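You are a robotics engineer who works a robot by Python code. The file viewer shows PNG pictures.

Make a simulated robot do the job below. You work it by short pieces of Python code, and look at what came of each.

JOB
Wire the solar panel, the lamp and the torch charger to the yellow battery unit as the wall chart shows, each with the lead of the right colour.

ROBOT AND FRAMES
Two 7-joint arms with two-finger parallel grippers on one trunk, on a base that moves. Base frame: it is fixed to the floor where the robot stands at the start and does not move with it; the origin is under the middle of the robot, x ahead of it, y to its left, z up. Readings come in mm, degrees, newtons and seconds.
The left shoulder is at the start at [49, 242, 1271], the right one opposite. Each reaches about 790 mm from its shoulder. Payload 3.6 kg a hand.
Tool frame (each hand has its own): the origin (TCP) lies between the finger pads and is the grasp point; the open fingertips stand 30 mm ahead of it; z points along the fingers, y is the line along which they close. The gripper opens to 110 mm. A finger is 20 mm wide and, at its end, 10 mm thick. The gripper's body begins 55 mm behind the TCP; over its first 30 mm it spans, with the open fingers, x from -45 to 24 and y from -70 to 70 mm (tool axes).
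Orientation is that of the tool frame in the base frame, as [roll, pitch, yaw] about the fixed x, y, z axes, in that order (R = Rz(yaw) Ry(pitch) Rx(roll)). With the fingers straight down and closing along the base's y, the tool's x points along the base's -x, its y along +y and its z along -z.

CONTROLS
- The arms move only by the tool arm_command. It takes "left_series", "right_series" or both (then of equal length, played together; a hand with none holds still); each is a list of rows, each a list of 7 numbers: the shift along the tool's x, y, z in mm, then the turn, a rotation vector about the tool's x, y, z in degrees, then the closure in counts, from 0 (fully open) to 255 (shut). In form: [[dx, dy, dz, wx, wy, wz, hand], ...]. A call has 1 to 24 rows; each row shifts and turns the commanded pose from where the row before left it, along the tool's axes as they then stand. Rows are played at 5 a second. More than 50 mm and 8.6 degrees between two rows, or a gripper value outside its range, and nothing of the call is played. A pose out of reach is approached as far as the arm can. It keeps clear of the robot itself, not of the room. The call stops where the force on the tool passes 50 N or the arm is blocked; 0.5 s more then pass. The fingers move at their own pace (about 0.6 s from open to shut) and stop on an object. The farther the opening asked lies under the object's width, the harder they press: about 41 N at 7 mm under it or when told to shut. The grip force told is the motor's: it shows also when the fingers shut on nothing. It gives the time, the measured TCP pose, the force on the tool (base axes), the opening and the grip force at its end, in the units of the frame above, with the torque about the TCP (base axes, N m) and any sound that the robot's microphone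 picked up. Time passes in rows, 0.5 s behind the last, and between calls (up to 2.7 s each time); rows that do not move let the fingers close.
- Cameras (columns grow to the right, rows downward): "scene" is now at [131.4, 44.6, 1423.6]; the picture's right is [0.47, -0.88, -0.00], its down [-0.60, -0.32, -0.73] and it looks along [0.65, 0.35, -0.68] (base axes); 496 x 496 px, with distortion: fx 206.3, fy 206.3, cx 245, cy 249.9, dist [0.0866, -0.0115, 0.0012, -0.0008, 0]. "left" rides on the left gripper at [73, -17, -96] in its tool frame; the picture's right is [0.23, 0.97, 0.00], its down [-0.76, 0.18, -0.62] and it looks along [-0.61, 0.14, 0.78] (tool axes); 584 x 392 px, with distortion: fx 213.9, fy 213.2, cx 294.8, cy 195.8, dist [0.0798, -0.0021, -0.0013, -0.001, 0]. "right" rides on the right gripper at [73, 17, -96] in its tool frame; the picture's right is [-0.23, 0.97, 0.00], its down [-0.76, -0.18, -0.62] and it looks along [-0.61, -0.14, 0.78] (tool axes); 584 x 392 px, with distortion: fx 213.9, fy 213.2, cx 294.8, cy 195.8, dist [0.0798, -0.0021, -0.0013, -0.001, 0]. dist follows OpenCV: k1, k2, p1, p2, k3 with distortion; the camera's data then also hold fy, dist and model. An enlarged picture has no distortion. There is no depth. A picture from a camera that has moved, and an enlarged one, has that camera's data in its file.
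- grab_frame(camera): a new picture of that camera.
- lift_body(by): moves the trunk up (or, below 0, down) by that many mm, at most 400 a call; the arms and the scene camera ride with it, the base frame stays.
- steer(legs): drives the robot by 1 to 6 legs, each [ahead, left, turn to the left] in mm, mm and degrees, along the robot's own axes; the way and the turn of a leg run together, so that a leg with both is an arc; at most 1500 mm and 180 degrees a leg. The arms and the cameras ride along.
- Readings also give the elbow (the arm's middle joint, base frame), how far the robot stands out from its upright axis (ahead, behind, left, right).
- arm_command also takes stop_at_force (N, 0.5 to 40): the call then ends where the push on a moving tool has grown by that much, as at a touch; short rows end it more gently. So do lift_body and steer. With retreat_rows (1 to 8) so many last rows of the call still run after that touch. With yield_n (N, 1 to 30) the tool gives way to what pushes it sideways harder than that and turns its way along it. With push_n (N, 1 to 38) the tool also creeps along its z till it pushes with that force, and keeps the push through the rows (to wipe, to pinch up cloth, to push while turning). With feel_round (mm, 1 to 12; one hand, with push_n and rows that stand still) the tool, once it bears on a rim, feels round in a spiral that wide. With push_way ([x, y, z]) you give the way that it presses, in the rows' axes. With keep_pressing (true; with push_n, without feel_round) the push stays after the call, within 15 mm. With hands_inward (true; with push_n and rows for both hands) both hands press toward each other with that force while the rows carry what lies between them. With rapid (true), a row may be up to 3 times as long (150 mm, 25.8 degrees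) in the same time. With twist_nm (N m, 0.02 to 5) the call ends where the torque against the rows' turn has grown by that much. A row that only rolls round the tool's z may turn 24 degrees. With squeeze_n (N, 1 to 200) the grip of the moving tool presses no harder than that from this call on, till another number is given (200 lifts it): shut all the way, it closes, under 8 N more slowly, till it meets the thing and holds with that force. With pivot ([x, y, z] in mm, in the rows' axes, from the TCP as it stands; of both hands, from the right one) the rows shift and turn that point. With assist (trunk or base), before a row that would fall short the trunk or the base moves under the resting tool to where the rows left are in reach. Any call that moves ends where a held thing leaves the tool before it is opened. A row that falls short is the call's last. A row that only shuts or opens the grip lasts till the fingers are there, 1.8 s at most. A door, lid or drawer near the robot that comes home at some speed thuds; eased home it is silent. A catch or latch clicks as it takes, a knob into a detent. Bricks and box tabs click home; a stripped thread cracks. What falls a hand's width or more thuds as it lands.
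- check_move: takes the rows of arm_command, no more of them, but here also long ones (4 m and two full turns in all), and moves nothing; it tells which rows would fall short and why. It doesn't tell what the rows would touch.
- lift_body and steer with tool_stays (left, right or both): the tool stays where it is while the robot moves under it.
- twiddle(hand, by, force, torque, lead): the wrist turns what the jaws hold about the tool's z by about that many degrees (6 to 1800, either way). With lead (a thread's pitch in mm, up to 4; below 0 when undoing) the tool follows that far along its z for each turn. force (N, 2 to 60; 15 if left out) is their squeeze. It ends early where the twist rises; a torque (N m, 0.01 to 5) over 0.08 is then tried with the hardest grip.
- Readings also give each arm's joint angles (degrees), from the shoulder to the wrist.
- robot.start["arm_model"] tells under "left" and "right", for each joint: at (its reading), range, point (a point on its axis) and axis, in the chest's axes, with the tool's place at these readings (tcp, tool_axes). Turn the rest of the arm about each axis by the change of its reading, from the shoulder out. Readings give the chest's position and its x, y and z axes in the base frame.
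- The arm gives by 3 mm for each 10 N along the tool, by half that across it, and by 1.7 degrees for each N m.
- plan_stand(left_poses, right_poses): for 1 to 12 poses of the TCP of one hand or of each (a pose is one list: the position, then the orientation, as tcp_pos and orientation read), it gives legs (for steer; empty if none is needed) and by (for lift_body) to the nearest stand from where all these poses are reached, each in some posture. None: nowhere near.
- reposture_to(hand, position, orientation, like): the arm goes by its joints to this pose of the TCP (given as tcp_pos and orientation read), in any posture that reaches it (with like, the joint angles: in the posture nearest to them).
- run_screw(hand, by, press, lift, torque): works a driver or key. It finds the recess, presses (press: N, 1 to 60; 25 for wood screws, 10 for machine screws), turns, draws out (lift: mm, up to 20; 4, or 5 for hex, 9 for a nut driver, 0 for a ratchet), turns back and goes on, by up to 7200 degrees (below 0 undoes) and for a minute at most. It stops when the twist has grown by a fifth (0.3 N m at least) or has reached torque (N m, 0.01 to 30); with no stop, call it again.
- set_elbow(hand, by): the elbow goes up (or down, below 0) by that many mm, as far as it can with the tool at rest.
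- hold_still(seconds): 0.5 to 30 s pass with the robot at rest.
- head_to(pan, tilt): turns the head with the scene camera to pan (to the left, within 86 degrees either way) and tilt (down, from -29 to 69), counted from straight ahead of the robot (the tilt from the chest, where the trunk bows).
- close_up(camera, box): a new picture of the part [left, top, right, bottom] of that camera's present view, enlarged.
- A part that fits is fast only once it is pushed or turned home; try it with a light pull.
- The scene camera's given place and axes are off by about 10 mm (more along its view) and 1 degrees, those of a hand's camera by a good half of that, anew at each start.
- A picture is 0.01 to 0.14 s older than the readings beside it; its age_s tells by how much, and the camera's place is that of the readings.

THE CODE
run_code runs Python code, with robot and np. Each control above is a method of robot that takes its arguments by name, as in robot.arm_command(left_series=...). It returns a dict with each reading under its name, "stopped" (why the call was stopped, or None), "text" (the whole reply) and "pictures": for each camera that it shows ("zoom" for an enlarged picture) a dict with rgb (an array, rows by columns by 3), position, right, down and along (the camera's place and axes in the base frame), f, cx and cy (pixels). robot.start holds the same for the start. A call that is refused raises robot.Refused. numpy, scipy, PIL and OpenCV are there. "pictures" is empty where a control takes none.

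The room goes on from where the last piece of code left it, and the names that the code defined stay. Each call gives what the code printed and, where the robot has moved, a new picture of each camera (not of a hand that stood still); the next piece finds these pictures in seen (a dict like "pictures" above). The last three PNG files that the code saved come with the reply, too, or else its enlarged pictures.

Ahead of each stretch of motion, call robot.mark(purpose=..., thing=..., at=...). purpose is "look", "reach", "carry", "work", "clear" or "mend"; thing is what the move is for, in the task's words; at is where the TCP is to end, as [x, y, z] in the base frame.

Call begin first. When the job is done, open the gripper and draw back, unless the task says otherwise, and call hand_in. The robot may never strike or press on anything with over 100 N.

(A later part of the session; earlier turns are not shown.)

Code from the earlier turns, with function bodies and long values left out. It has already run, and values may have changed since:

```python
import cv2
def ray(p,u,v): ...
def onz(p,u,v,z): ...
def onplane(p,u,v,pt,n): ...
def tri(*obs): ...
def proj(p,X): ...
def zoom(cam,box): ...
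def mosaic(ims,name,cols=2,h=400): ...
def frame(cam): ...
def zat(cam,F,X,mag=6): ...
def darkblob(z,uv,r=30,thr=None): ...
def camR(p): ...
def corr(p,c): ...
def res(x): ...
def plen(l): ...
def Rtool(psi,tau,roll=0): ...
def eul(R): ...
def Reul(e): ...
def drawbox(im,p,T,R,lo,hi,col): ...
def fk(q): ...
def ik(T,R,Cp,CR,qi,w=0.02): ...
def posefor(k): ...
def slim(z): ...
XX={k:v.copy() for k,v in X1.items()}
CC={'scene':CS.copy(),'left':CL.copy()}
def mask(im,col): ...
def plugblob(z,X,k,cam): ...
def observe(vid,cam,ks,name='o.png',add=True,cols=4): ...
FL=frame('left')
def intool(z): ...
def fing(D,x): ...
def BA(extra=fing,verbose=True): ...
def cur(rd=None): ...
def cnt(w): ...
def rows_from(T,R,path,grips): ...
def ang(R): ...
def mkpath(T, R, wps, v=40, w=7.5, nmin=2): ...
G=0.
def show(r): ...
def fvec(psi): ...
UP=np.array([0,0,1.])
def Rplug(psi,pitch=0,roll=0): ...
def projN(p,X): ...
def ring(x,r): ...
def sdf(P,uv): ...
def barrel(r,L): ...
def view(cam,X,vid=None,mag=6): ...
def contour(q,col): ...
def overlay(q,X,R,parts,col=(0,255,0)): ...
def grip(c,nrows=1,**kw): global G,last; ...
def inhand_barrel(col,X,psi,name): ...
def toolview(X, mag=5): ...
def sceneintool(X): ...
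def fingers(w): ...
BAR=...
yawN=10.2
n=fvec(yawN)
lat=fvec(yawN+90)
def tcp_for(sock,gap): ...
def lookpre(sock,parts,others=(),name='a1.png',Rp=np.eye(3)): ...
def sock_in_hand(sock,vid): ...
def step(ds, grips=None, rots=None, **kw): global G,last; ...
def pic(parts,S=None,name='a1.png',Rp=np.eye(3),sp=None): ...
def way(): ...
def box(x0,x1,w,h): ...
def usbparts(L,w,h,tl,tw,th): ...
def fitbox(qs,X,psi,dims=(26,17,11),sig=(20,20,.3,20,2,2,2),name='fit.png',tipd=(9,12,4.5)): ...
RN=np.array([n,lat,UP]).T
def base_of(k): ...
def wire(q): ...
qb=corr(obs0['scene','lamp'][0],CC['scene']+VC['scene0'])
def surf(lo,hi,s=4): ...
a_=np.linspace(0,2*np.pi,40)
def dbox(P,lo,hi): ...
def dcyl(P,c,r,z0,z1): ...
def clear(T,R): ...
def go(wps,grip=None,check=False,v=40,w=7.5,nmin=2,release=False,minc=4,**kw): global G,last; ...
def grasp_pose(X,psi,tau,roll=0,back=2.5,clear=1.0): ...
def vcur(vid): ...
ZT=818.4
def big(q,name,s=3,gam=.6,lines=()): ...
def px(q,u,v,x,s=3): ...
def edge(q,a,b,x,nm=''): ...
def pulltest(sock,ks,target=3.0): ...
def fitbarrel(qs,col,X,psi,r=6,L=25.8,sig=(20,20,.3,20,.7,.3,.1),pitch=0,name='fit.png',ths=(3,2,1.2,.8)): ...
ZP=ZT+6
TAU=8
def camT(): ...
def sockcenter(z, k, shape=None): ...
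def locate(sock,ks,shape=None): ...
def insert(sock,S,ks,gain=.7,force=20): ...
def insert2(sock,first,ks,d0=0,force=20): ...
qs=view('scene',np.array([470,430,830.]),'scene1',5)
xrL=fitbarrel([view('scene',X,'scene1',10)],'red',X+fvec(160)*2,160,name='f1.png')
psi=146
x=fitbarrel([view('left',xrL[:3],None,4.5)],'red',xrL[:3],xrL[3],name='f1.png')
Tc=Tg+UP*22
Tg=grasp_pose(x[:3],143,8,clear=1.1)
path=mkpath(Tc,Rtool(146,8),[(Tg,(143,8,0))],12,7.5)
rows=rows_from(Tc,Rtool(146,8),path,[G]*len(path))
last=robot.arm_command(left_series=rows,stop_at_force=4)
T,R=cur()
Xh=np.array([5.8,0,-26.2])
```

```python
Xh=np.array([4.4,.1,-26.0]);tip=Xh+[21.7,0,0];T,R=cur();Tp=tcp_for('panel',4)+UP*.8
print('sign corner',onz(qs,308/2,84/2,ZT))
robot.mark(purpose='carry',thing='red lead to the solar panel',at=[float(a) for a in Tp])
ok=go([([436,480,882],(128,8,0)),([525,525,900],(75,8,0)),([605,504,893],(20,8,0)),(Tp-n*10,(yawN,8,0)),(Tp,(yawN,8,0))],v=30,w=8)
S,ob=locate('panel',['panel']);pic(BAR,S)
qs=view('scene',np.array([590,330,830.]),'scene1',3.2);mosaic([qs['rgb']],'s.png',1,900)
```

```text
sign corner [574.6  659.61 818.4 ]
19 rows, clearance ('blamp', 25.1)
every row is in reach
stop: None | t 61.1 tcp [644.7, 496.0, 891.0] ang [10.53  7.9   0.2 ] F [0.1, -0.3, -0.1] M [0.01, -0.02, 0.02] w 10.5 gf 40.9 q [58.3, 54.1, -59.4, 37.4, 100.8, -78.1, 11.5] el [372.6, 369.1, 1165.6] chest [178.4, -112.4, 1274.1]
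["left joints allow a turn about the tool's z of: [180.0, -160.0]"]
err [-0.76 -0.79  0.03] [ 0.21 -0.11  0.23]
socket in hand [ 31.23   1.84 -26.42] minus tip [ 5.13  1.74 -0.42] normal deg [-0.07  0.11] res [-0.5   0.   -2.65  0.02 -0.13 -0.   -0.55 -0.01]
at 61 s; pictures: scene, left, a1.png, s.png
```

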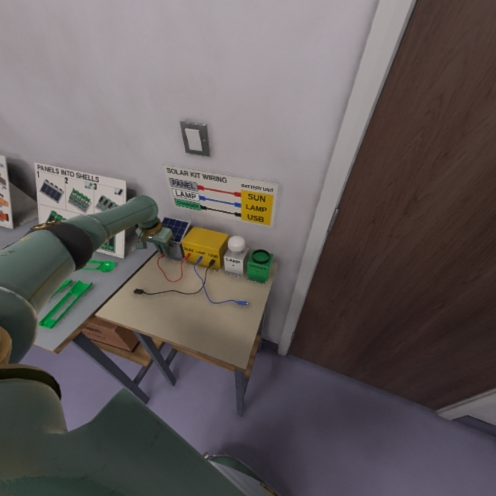

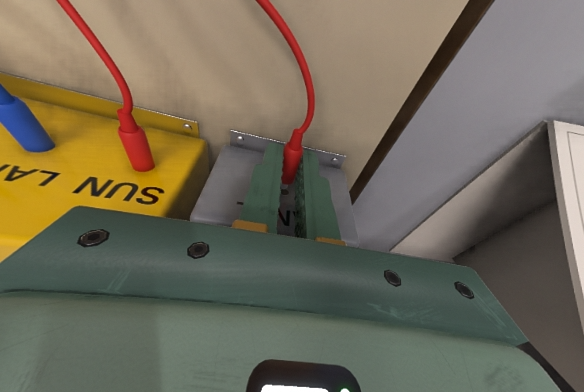

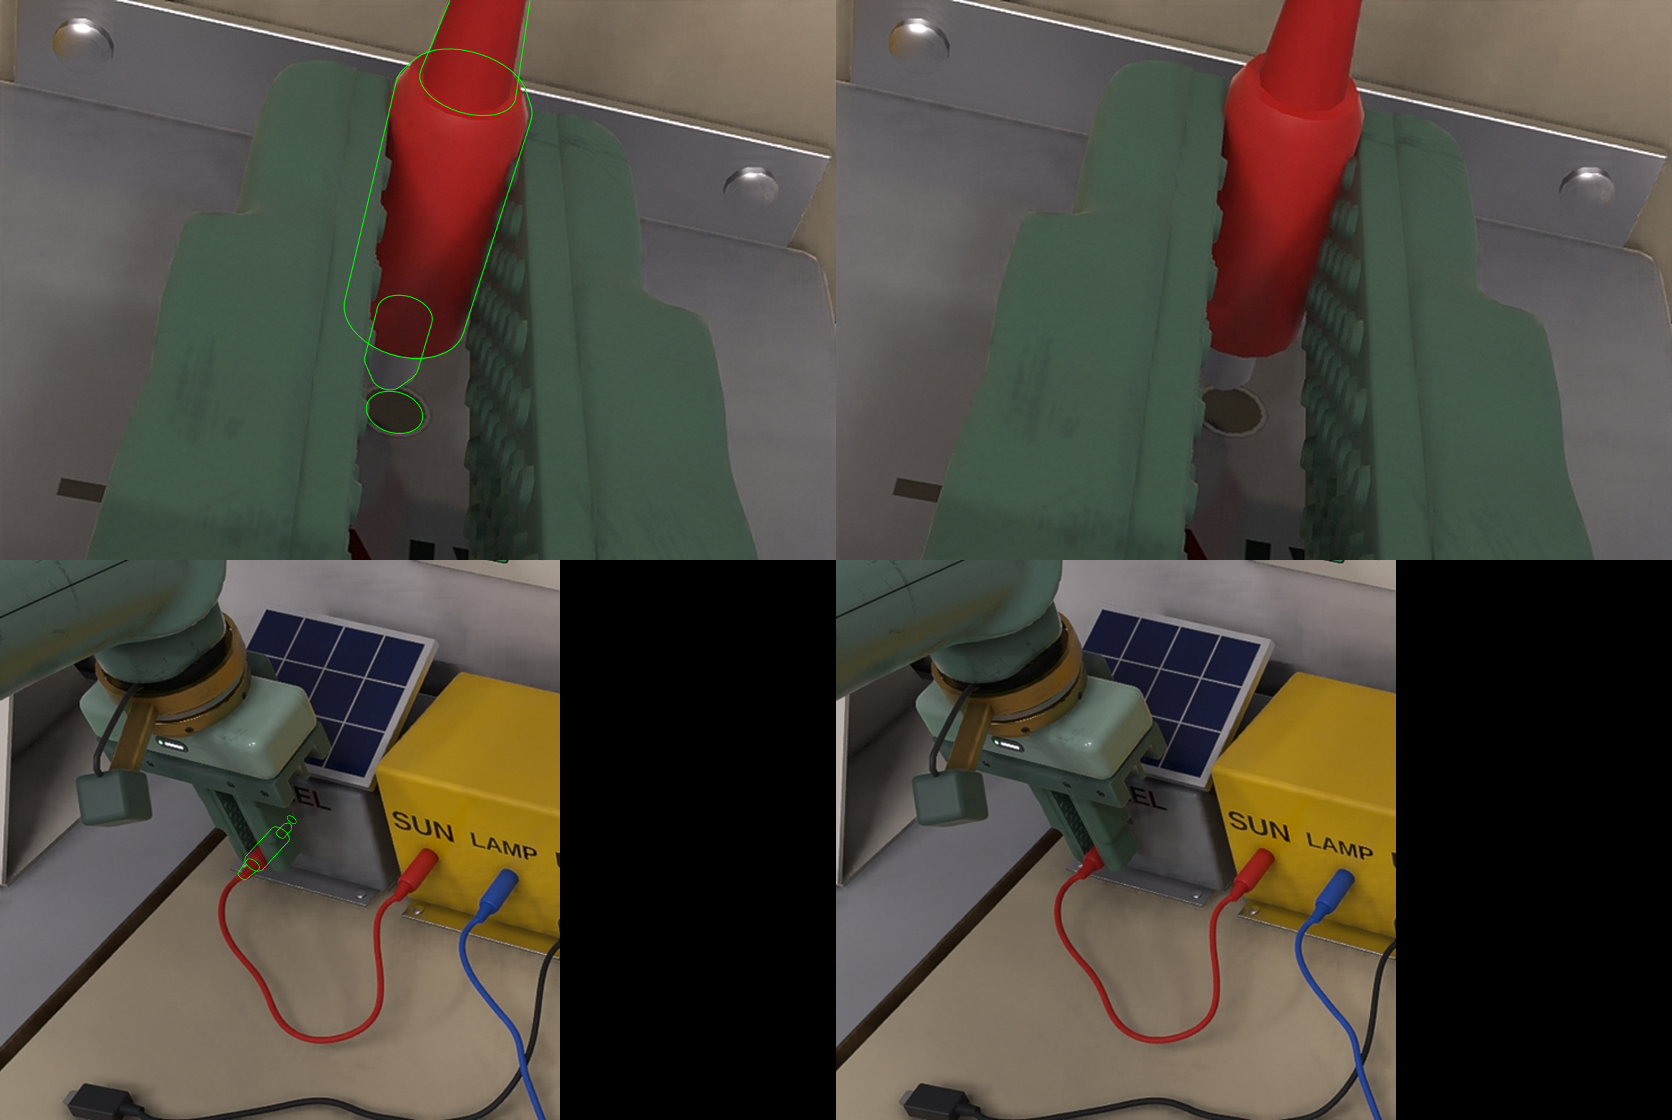

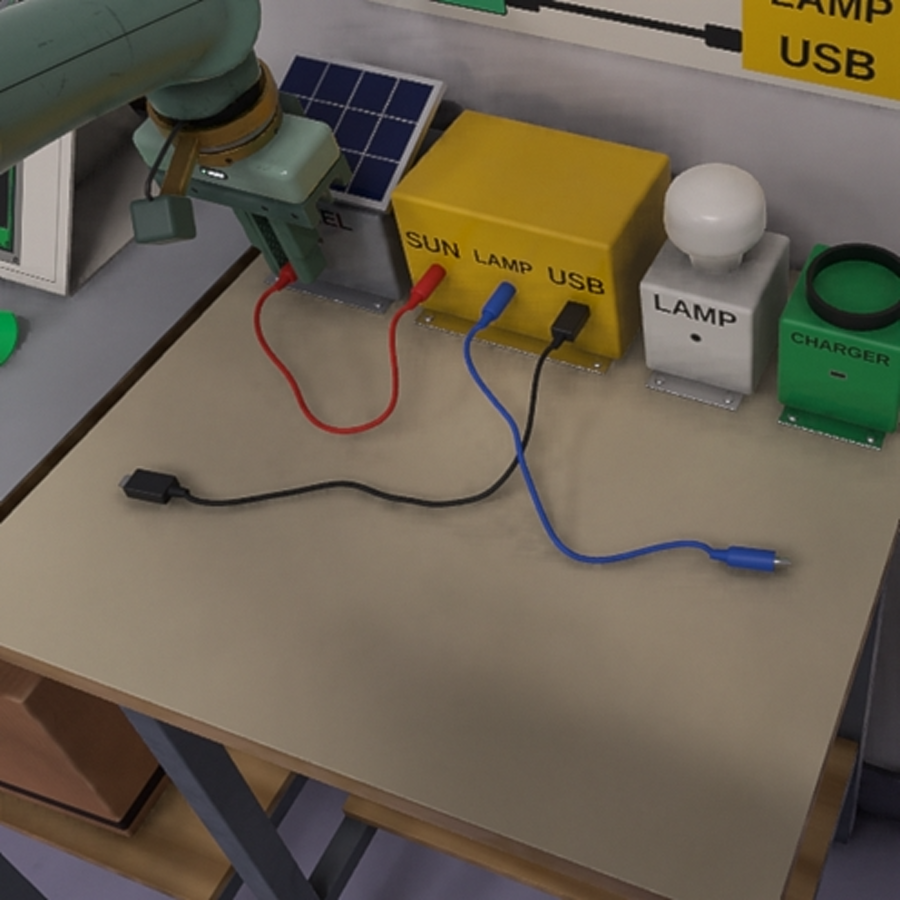

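```python
robot.mark(purpose='work',thing='red lead into the solar panel',at=[float(a) for a in tcp_for('panel',-9)])
step([(2,1.4,-.1),(2.8,0,0)],stop_at_force=7)
S,ob=locate('panel',['panel']);pic(BAR,S)
```

```text
stop: None | t 62.2 tcp [649.0, 499.3, 890.6] ang [10.63  7.9   0.2 ] F [-0.8, -0.2, -0.6] M [0.0, 0.02, 0.02] w 10.5 gf 40.8 q [59.7, 52.3, -59.2, 33.6, 100.5, -78.4, 9.6] el [379.9, 362.4, 1164.4] chest [178.7, -112.3, 1274.1]
["left joints allow a turn about the tool's z of: [180.0, -160.0]"]
socket in hand [ 25.77   0.26 -25.75] minus tip [-0.33  0.16  0.25] normal deg [-0.17  0.2 ] res [-0.06 -0.29 -0.32 -1.54 -0.07  0.31 -0.06  0.01]
at 62 s; pictures: scene, left, a1.png
```

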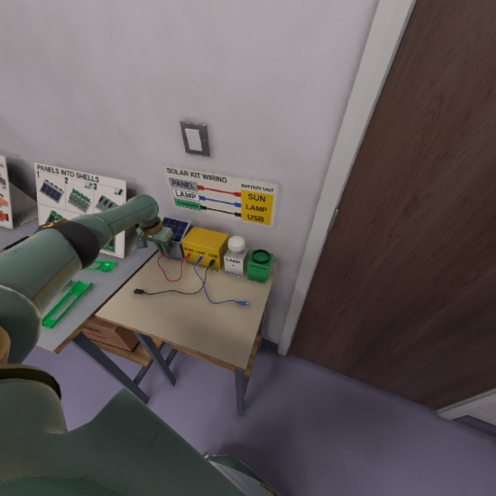

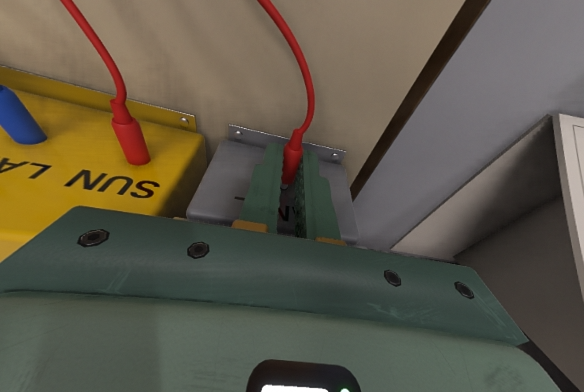

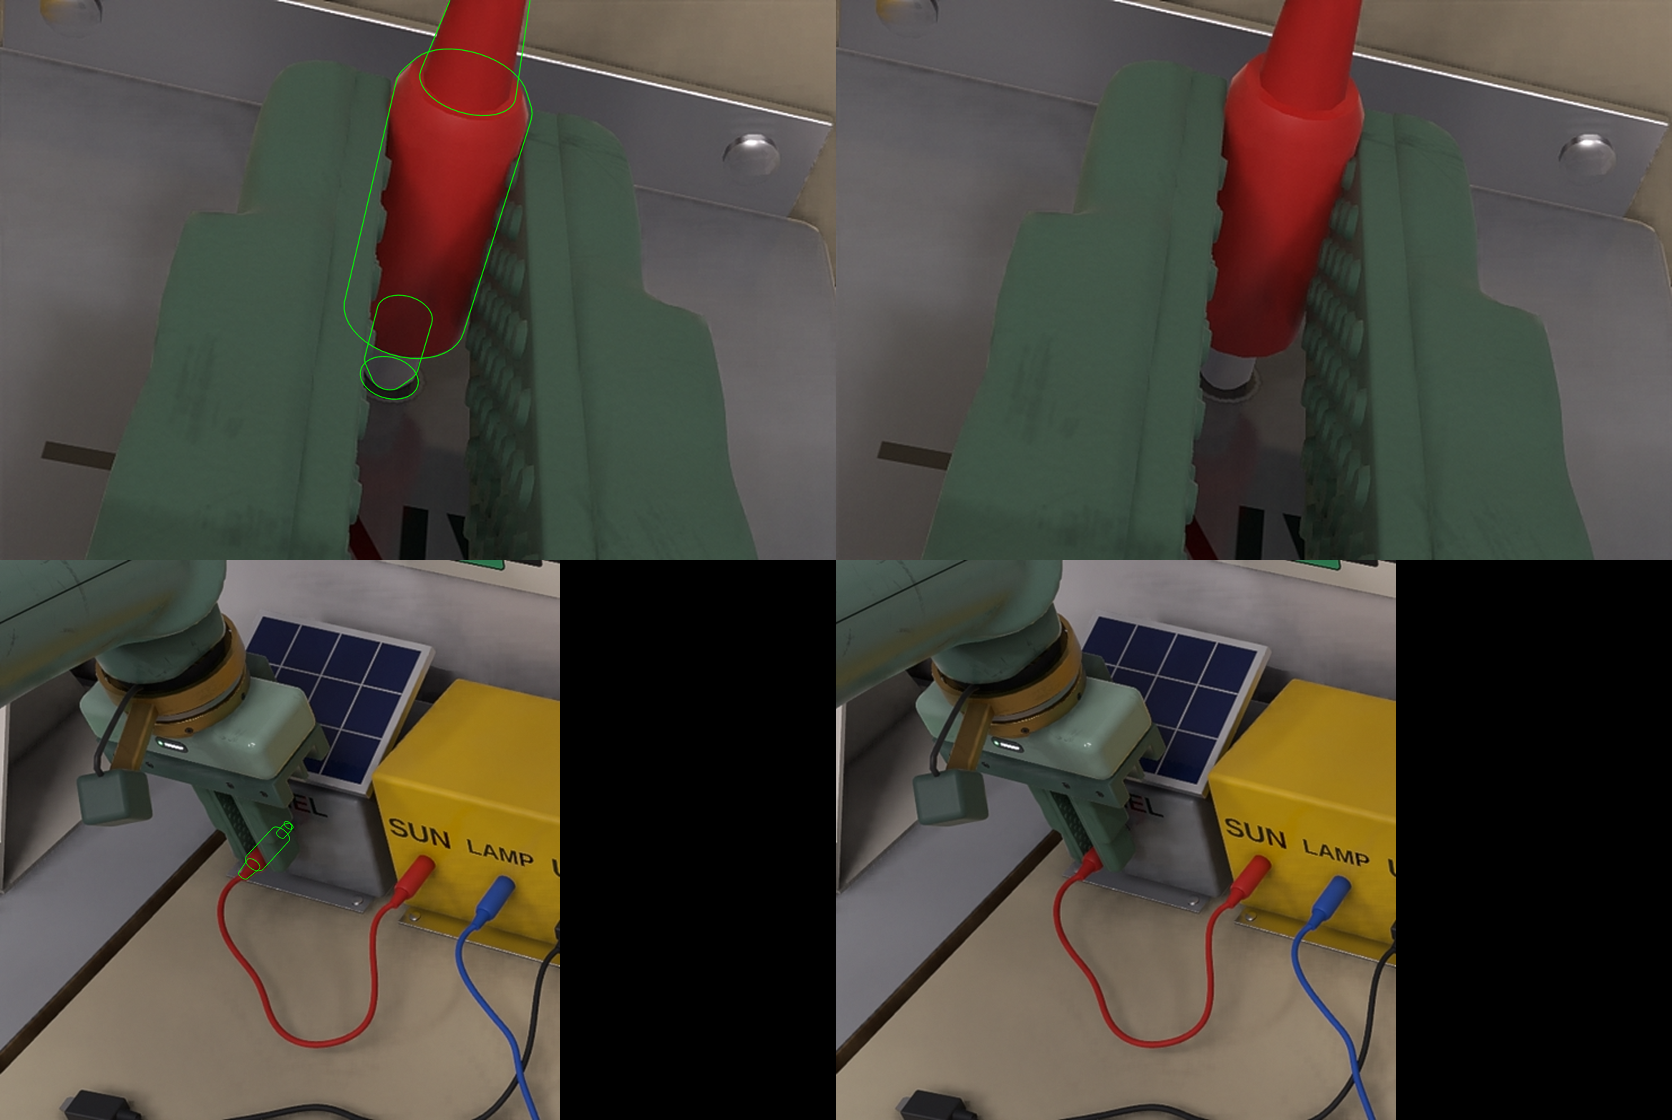

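```python
step([(0,.1,.3)]+[(0,0,0)]*5,push_n=20,push_way=way())
S,ob=locate('panel',[]) if False else (None,None)
T,R=cur();S=Rtool(0,TAU)@R.T@(XX['panel']-T);print(S-tip);pic(BAR,S)
```

```text
stop: None | t 63.7 tcp [657.4, 500.3, 889.6] ang [10.21  7.2   0.1 ] F [-10.4, -5.5, -0.4] M [-0.19, 0.21, -0.1] w 10.5 gf 41.0 q [65.9, 43.7, -58.5, 15.0, 99.4, -78.6, -0.6] el [418.2, 324.1, 1172.0] chest [178.5, -112.3, 1274.1]
['left_mean force: [-8.57, -4.55, -0.59]', "left joints allow a turn about the tool's z of: [170.0, -180.0]", 'heard: snap']
[-9.06 -0.57 -0.64]
at 64 s; pictures: scene, left, a1.png
```

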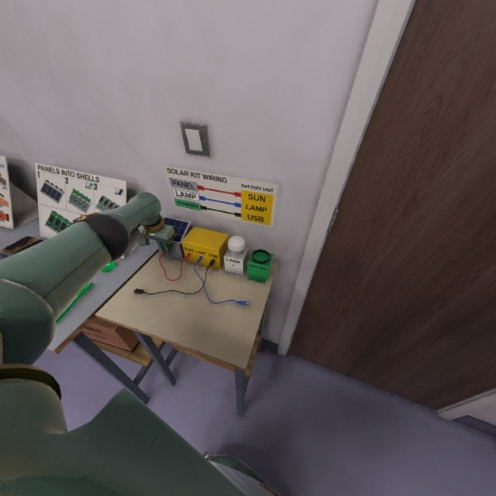

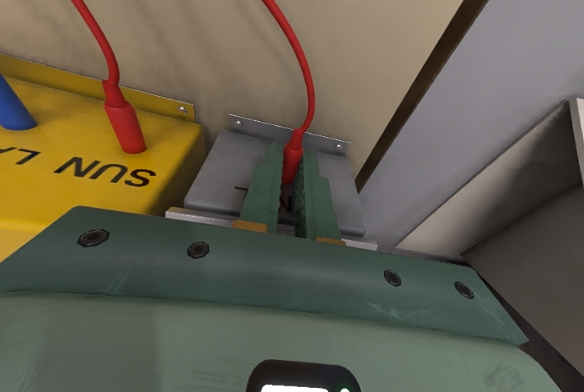

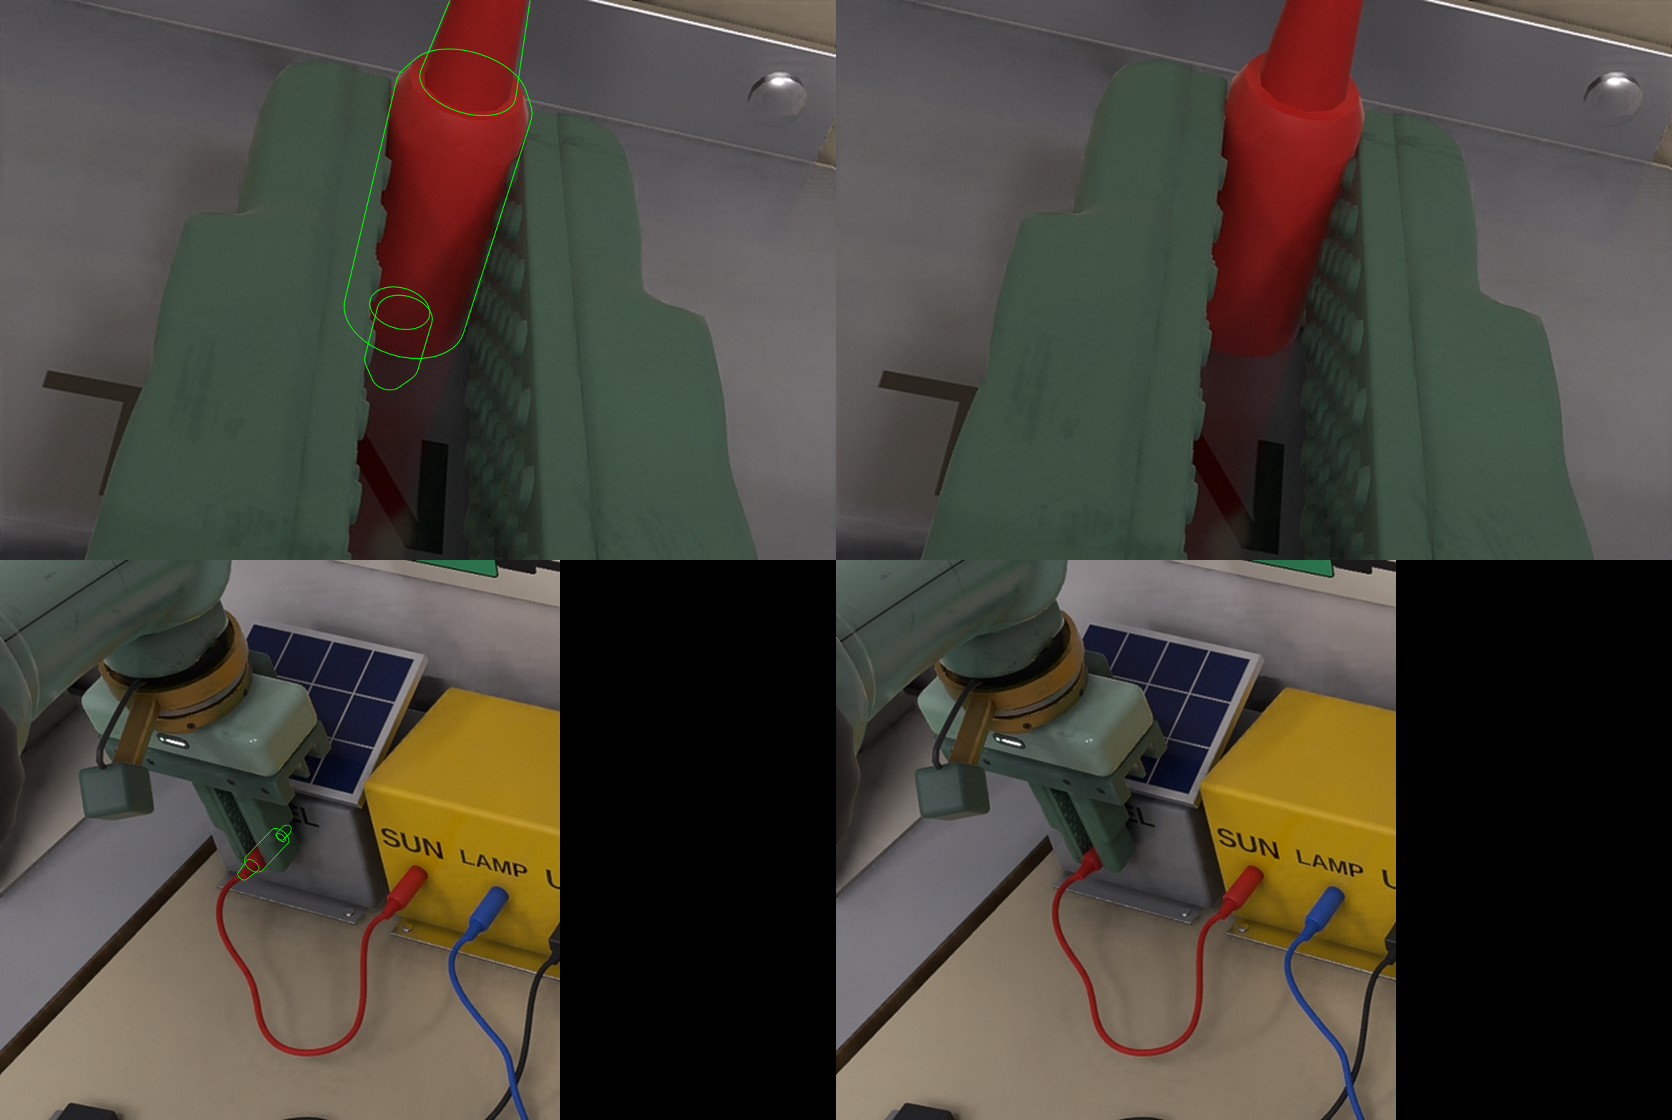

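```python
step([(-2.7,0,0)]*2+[(0,0,0)]*2);T,R=cur();print(Rtool(0,TAU)@R.T@(XX['panel']-T)-tip)
def bulbov(q):
    im=cv2.resize(q['rgb'],None,fx=2,fy=2,interpolation=cv2.INTER_CUBIC)
    drawbox(im,q,base_of('lamp'),RN,[0,-38,0],[70,38,84],(255,0,255))
    for r_,z_ in((30,112),(30,128),(22,140),(17,84)):
        P=base_of('lamp')+35*n+UP*z_+np.c_[r_*np.cos(a_),r_*np.sin(a_),0*a_];cv2.polylines(im,[np.round(projN(q,P)*2*16).astype(np.int32)],True,(0,255,0),1,cv2.LINE_AA,4)
    return im
qa=view('scene',XX['lamp']+n*30+UP*50,'scene1',12)
qg=view('scene',T+R@[-20,0,-70],'scene1',8);im=cv2.resize(qg['rgb'],None,fx=2,fy=2,interpolation=cv2.INTER_CUBIC);drawbox(im,qg,T,R,[-45,-20,-105],[-24,20,-65],(255,0,0))
FLu=dict(FL);K_=np.array([[FL['f'],0,FL['cx']],[0,FL['fy'],FL['cy']],[0,0,1]]);K2=np.array([[FL['f']*4,0,292+4*30],[0,FL['f']*4,195],[0,0,1]])
m1,m2=cv2.initUndistortRectifyMap(K_,np.array(FL['dist']),None,K2,(584,391),cv2.CV_32FC1);FLu.update(rgb=cv2.remap(FL['rgb'],m1,m2,cv2.INTER_CUBIC),f=K2[0,0],cx=K2[0,2],cy=K2[1,2],dist=None)
mosaic([bulbov(qa),bulbov(corr(FLu,CC['left'])),bulbov(qb),im],'w1.png',2,600)
d,c=plugblob(zat('scene',corr(frame('scene'),CC['scene']),XX['blueR']),XX['blueR'],'blueR','scene')
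X=onz(corr(zat('scene',corr(frame('scene'),CC['scene']),XX['blueR']),CC['scene']),*c,ZP);print(X)
xbR=fitbarrel([view('scene',X,'scene1',10)],'blu',X+fvec(-70)*2,-68,name='f1.png')
```

```text
stop: None | t 64.6 tcp [657.1, 500.4, 889.5] ang [10.07  7.7  -0.2 ] F [-0.8, -2.4, -2.3] M [-0.05, 0.05, -0.03] w 10.5 gf 41.4 q [63.3, 47.1, -58.2, 22.5, 99.9, -78.7, 3.1] el [405.2, 340.5, 1163.9] chest [180.8, -111.4, 1273.5]
['left_mean force: [-0.45, -2.01, -1.53]', "left joints allow a turn about the tool's z of: [170.0, -160.0]"]
[-8.35 -0.99 -0.28]
[622.27 132.04 824.4 ]
fit [622.57 130.36 824.4  -68.29  -0.02   5.92  25.8 ] [(177, 0.36)]
at 65 s; pictures: scene, w1.png, f1.png
```

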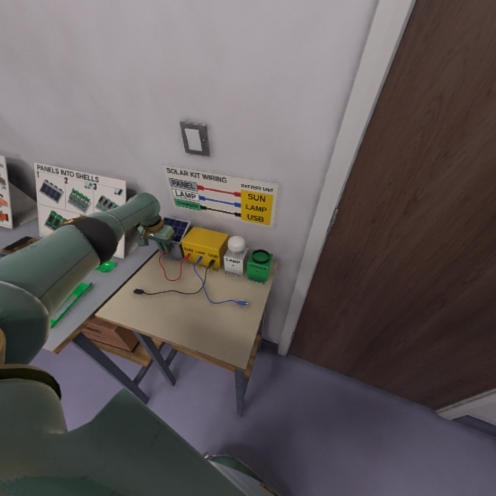

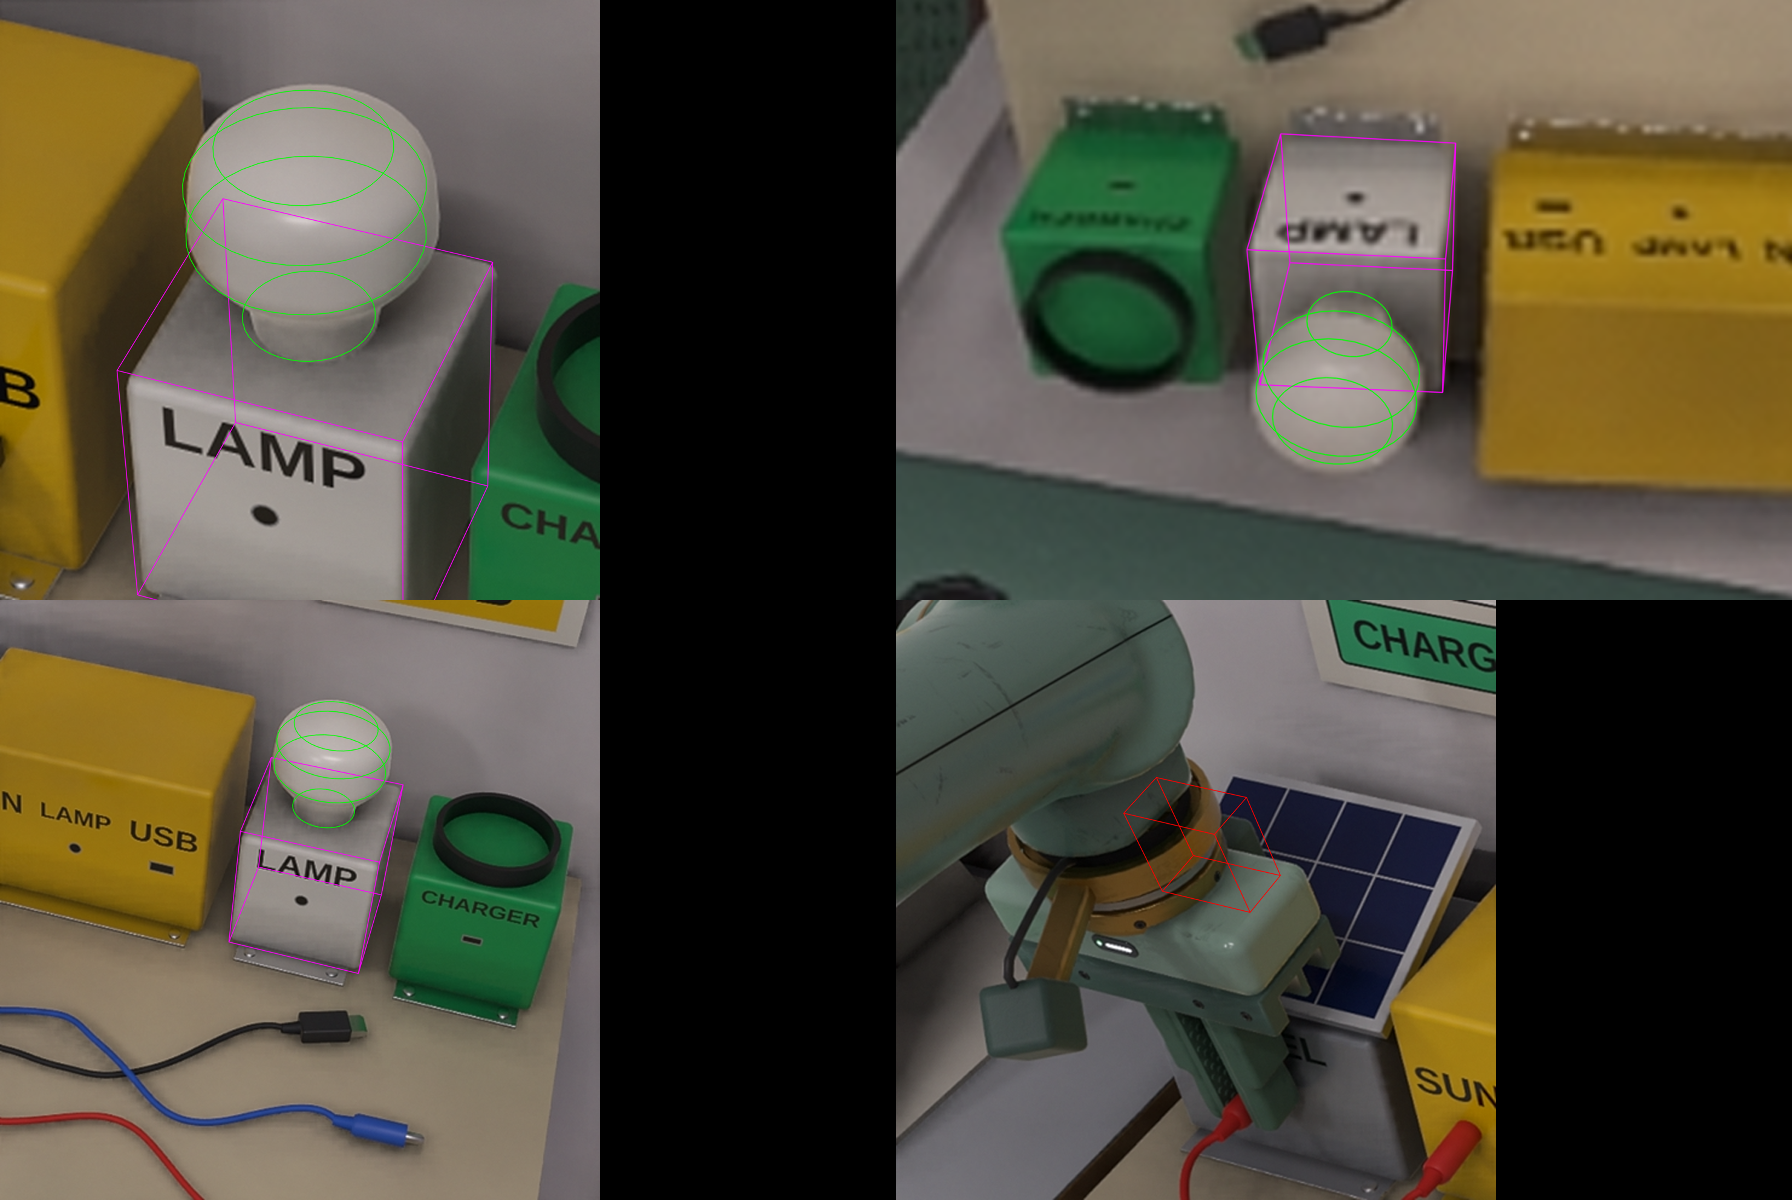

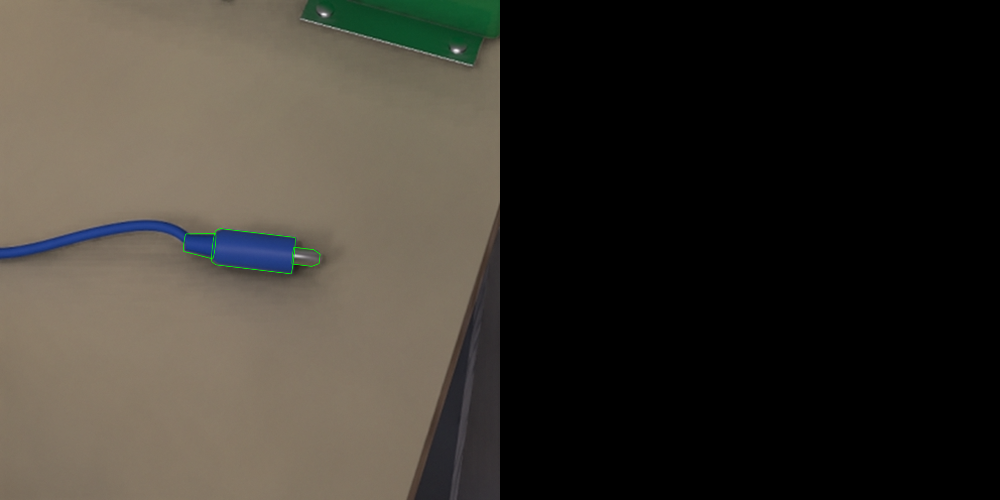

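```python
qbefore=toolview(Xh+[8,0,0],5)
step([(-1.7,-.4,-.3)]+[(0,0,0)]*2);T,R=cur();print(Rtool(0,TAU)@R.T@(XX['panel']-T)-tip)
qafter=toolview(Xh+[8,0,0],5);mosaic([qbefore['rgb'],qafter['rgb']],'a1.png',2,560)
```

```text
stop: None | t 65.3 tcp [657.0, 500.3, 889.3] ang [10.19  8.   -0.1 ] F [4.6, 0.8, -2.4] M [0.04, -0.06, 0.0] w 10.5 gf 41.0 q [62.3, 48.5, -58.2, 25.5, 99.9, -78.4, 4.8] el [398.8, 344.3, 1166.4] chest [181.2, -112.0, 1274.6]
['left_mean force: [5.18, 0.74, -1.8]', "left joints allow a turn about the tool's z of: [170.0, -160.0]"]
[-8.25 -0.39  0.36]
at 65 s; pictures: scene, a1.png
```

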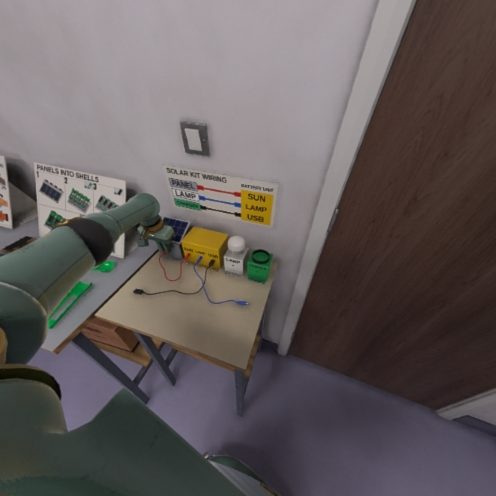

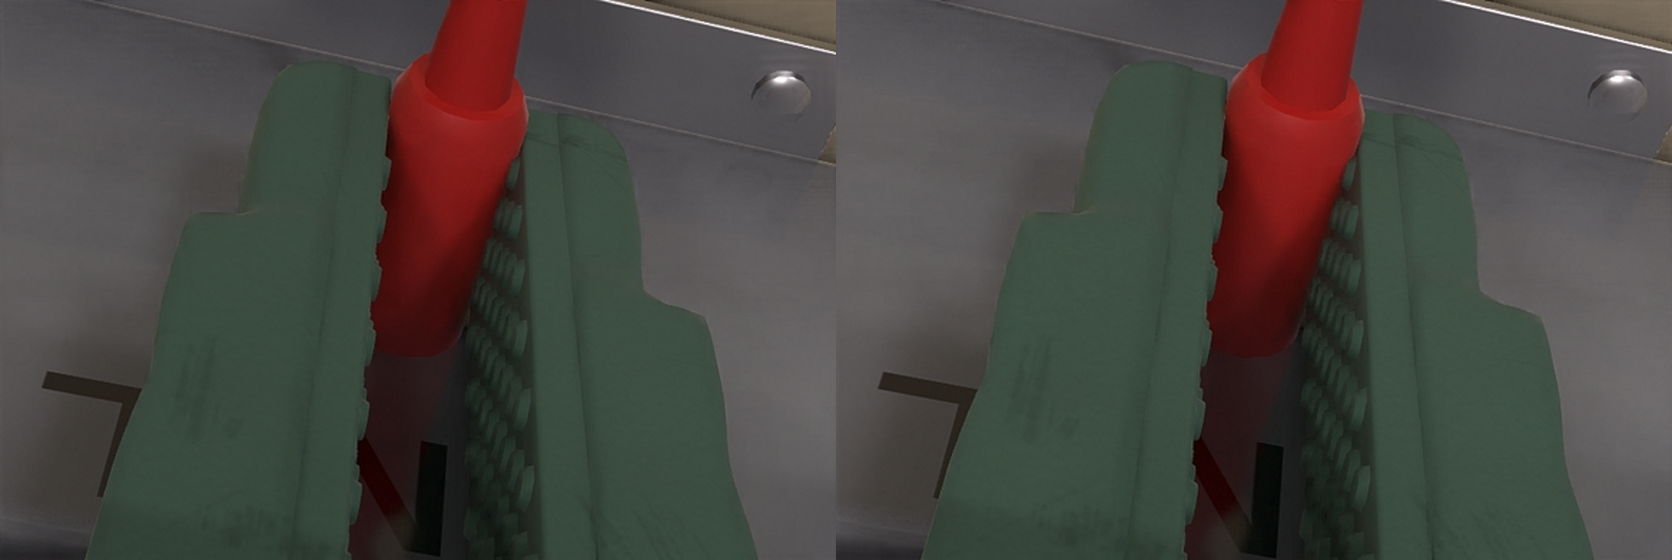

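```python
T,R=cur();robot.mark(purpose='clear',thing='red lead',at=[float(a) for a in T])
grip(cnt(28));TAU=21
Tg=grasp_pose(xbR[:3],xbR[3],21,clear=1.0)
robot.mark(purpose='reach',thing='blue lead',at=[float(a) for a in Tg])
go([(T+UP*24-n*14-lat*2,(yawN-2,9,0)),([622,330,925],(-30,15,0)),(Tg+[-4,40,50],(xbR[3]+5,21,0)),(Tg+UP*22,(xbR[3],21,0))],v=36,w=8)
x=fitbarrel([view('left',xbR[:3],None,4.5)],'blu',xbR[:3],xbR[3],name='f1.png')
```

```text
stop: None | t 67.0 tcp [657.5, 500.3, 890.4] ang [10.19  8.1  -0.1 ] F [-0.7, 0.0, 0.2] M [0.02, -0.04, -0.01] w 28.4 gf 0.2 q [62.4, 48.3, -58.2, 25.2, 99.8, -78.3, 4.6] el [399.2, 346.2, 1166.9] chest [178.8, -112.3, 1274.0]
['left_mean force: [0.54, 0.37, -0.17]', "left joints allow a turn about the tool's z of: [170.0, -160.0]"]
13 rows, clearance ('blamp', 36.9)
every row is in reach
stop: None | t 70.1 tcp [618.8, 141.5, 873.2] ang [-67.94  20.4   -0.37] F [0.5, 0.5, 0.5] M [0.0, -0.02, 0.0] w 28.4 gf 0.1 q [47.1, 50.3, -63.2, 92.1, 93.0, -73.0, -14.1] el [356.6, 353.3, 1119.0] chest [178.8, -112.4, 1273.5]
["left joints allow a turn about the tool's z of: [150.0, -180.0]"]
err [ 0.96 -1.03  0.4 ] [ 0.26 -0.54 -0.27]
fit [622.83 128.46 824.4  -68.51  -0.17   5.94  25.8 ] [(314, 0.47)]
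at 70 s; pictures: scene, left, f1.png
```

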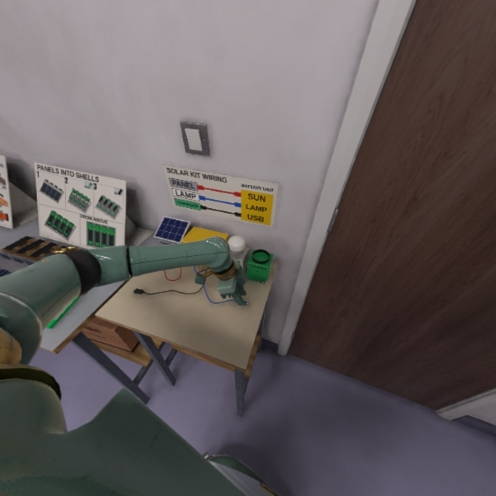

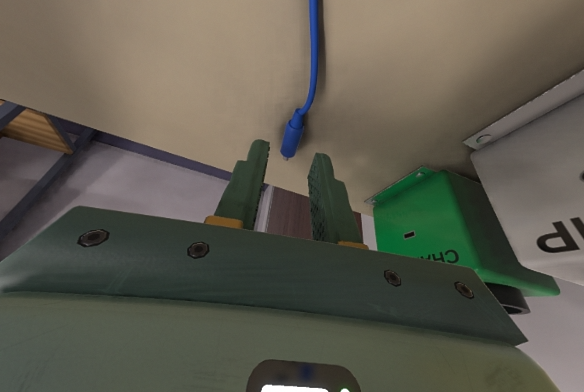

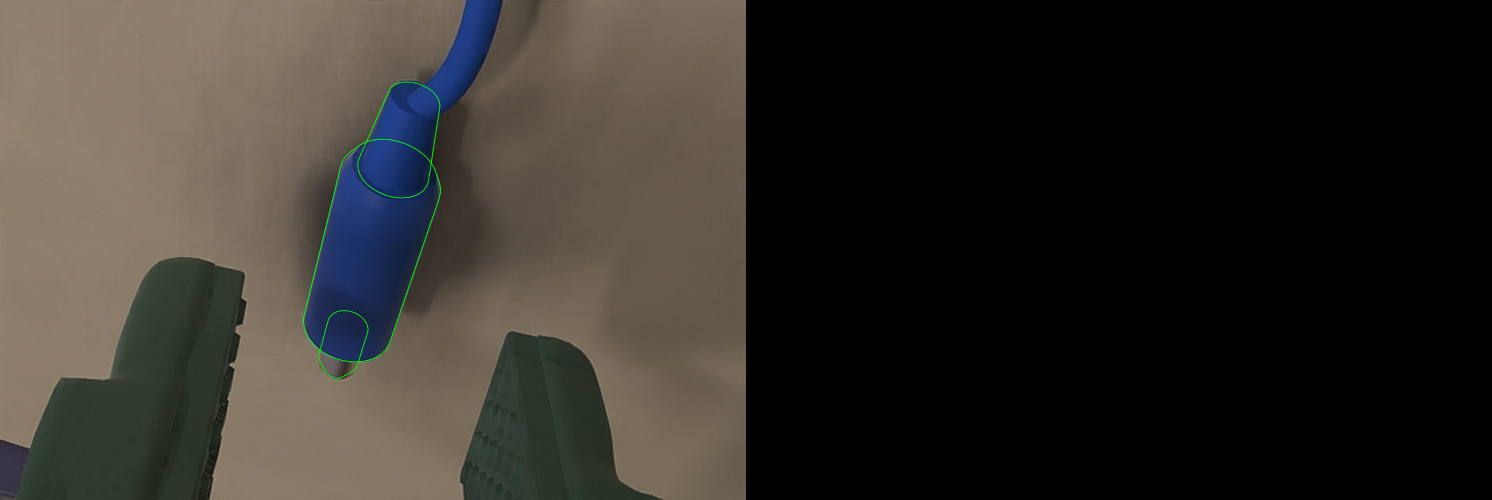

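```python
o=observe('leftB','left',['chg'],'o2.png',add=False)
Xb=(x[:3]+xbR[:3])/2;Tg=grasp_pose(Xb,-68.4,21,clear=1.3)
ok=go([(Tg,(-68.4,21,0))],grip=cnt(24),v=12,stop_at_force=4)
grip(255)
T,R=cur();Xh=Rtool(0,TAU)@R.T@(Xb-T);print(Xh);Xh[1]=.1;pic(BAR)
```

```text
leftB chg [-1.06  1.07]
3 rows, clearance ('chg', 61.9)
every row is in reach
stop: stopped in row 3 (left hand): the force on the tool changed by as much as was asked; the commanded pose now lies on the row's line, as far along as the tool got | t 71.8 tcp [618.0, 143.1, 851.3] ang [-68.6  21.2   0. ] F [-0.5, 0.9, 1.4] M [-0.03, 0.03, 0.0] w 24.4 gf 0.4 q [44.8, 49.2, -63.0, 89.1, 91.6, -69.6, -18.5] el [354.9, 347.6, 1109.3] chest [178.5, -112.4, 1273.5]
["left joints allow a turn about the tool's z of: [150.0, -190.0]", "stopped in row 3 (left hand): the force on the tool changed by as much as was asked; the commanded pose now lies on the row's line, as far along as the tool got"]
stop: None | t 72.6 tcp [618.3, 143.3, 851.3] ang [-68.6  21.2   0. ] F [-0.3, 1.0, 1.1] M [-0.02, 0.01, 0.04] w 10.6 gf 41.2 q [44.8, 49.2, -63.0, 89.0, 91.6, -69.6, -18.6] el [354.9, 347.6, 1109.3] chest [178.7, -112.4, 1273.5]
['left_mean force: [-0.9, 0.69, 1.69]', "left joints allow a turn about the tool's z of: [150.0, -190.0]"]
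[ 13.95  -1.49 -26.96]
at 73 s; pictures: scene, left, o2.png, a1.png
```

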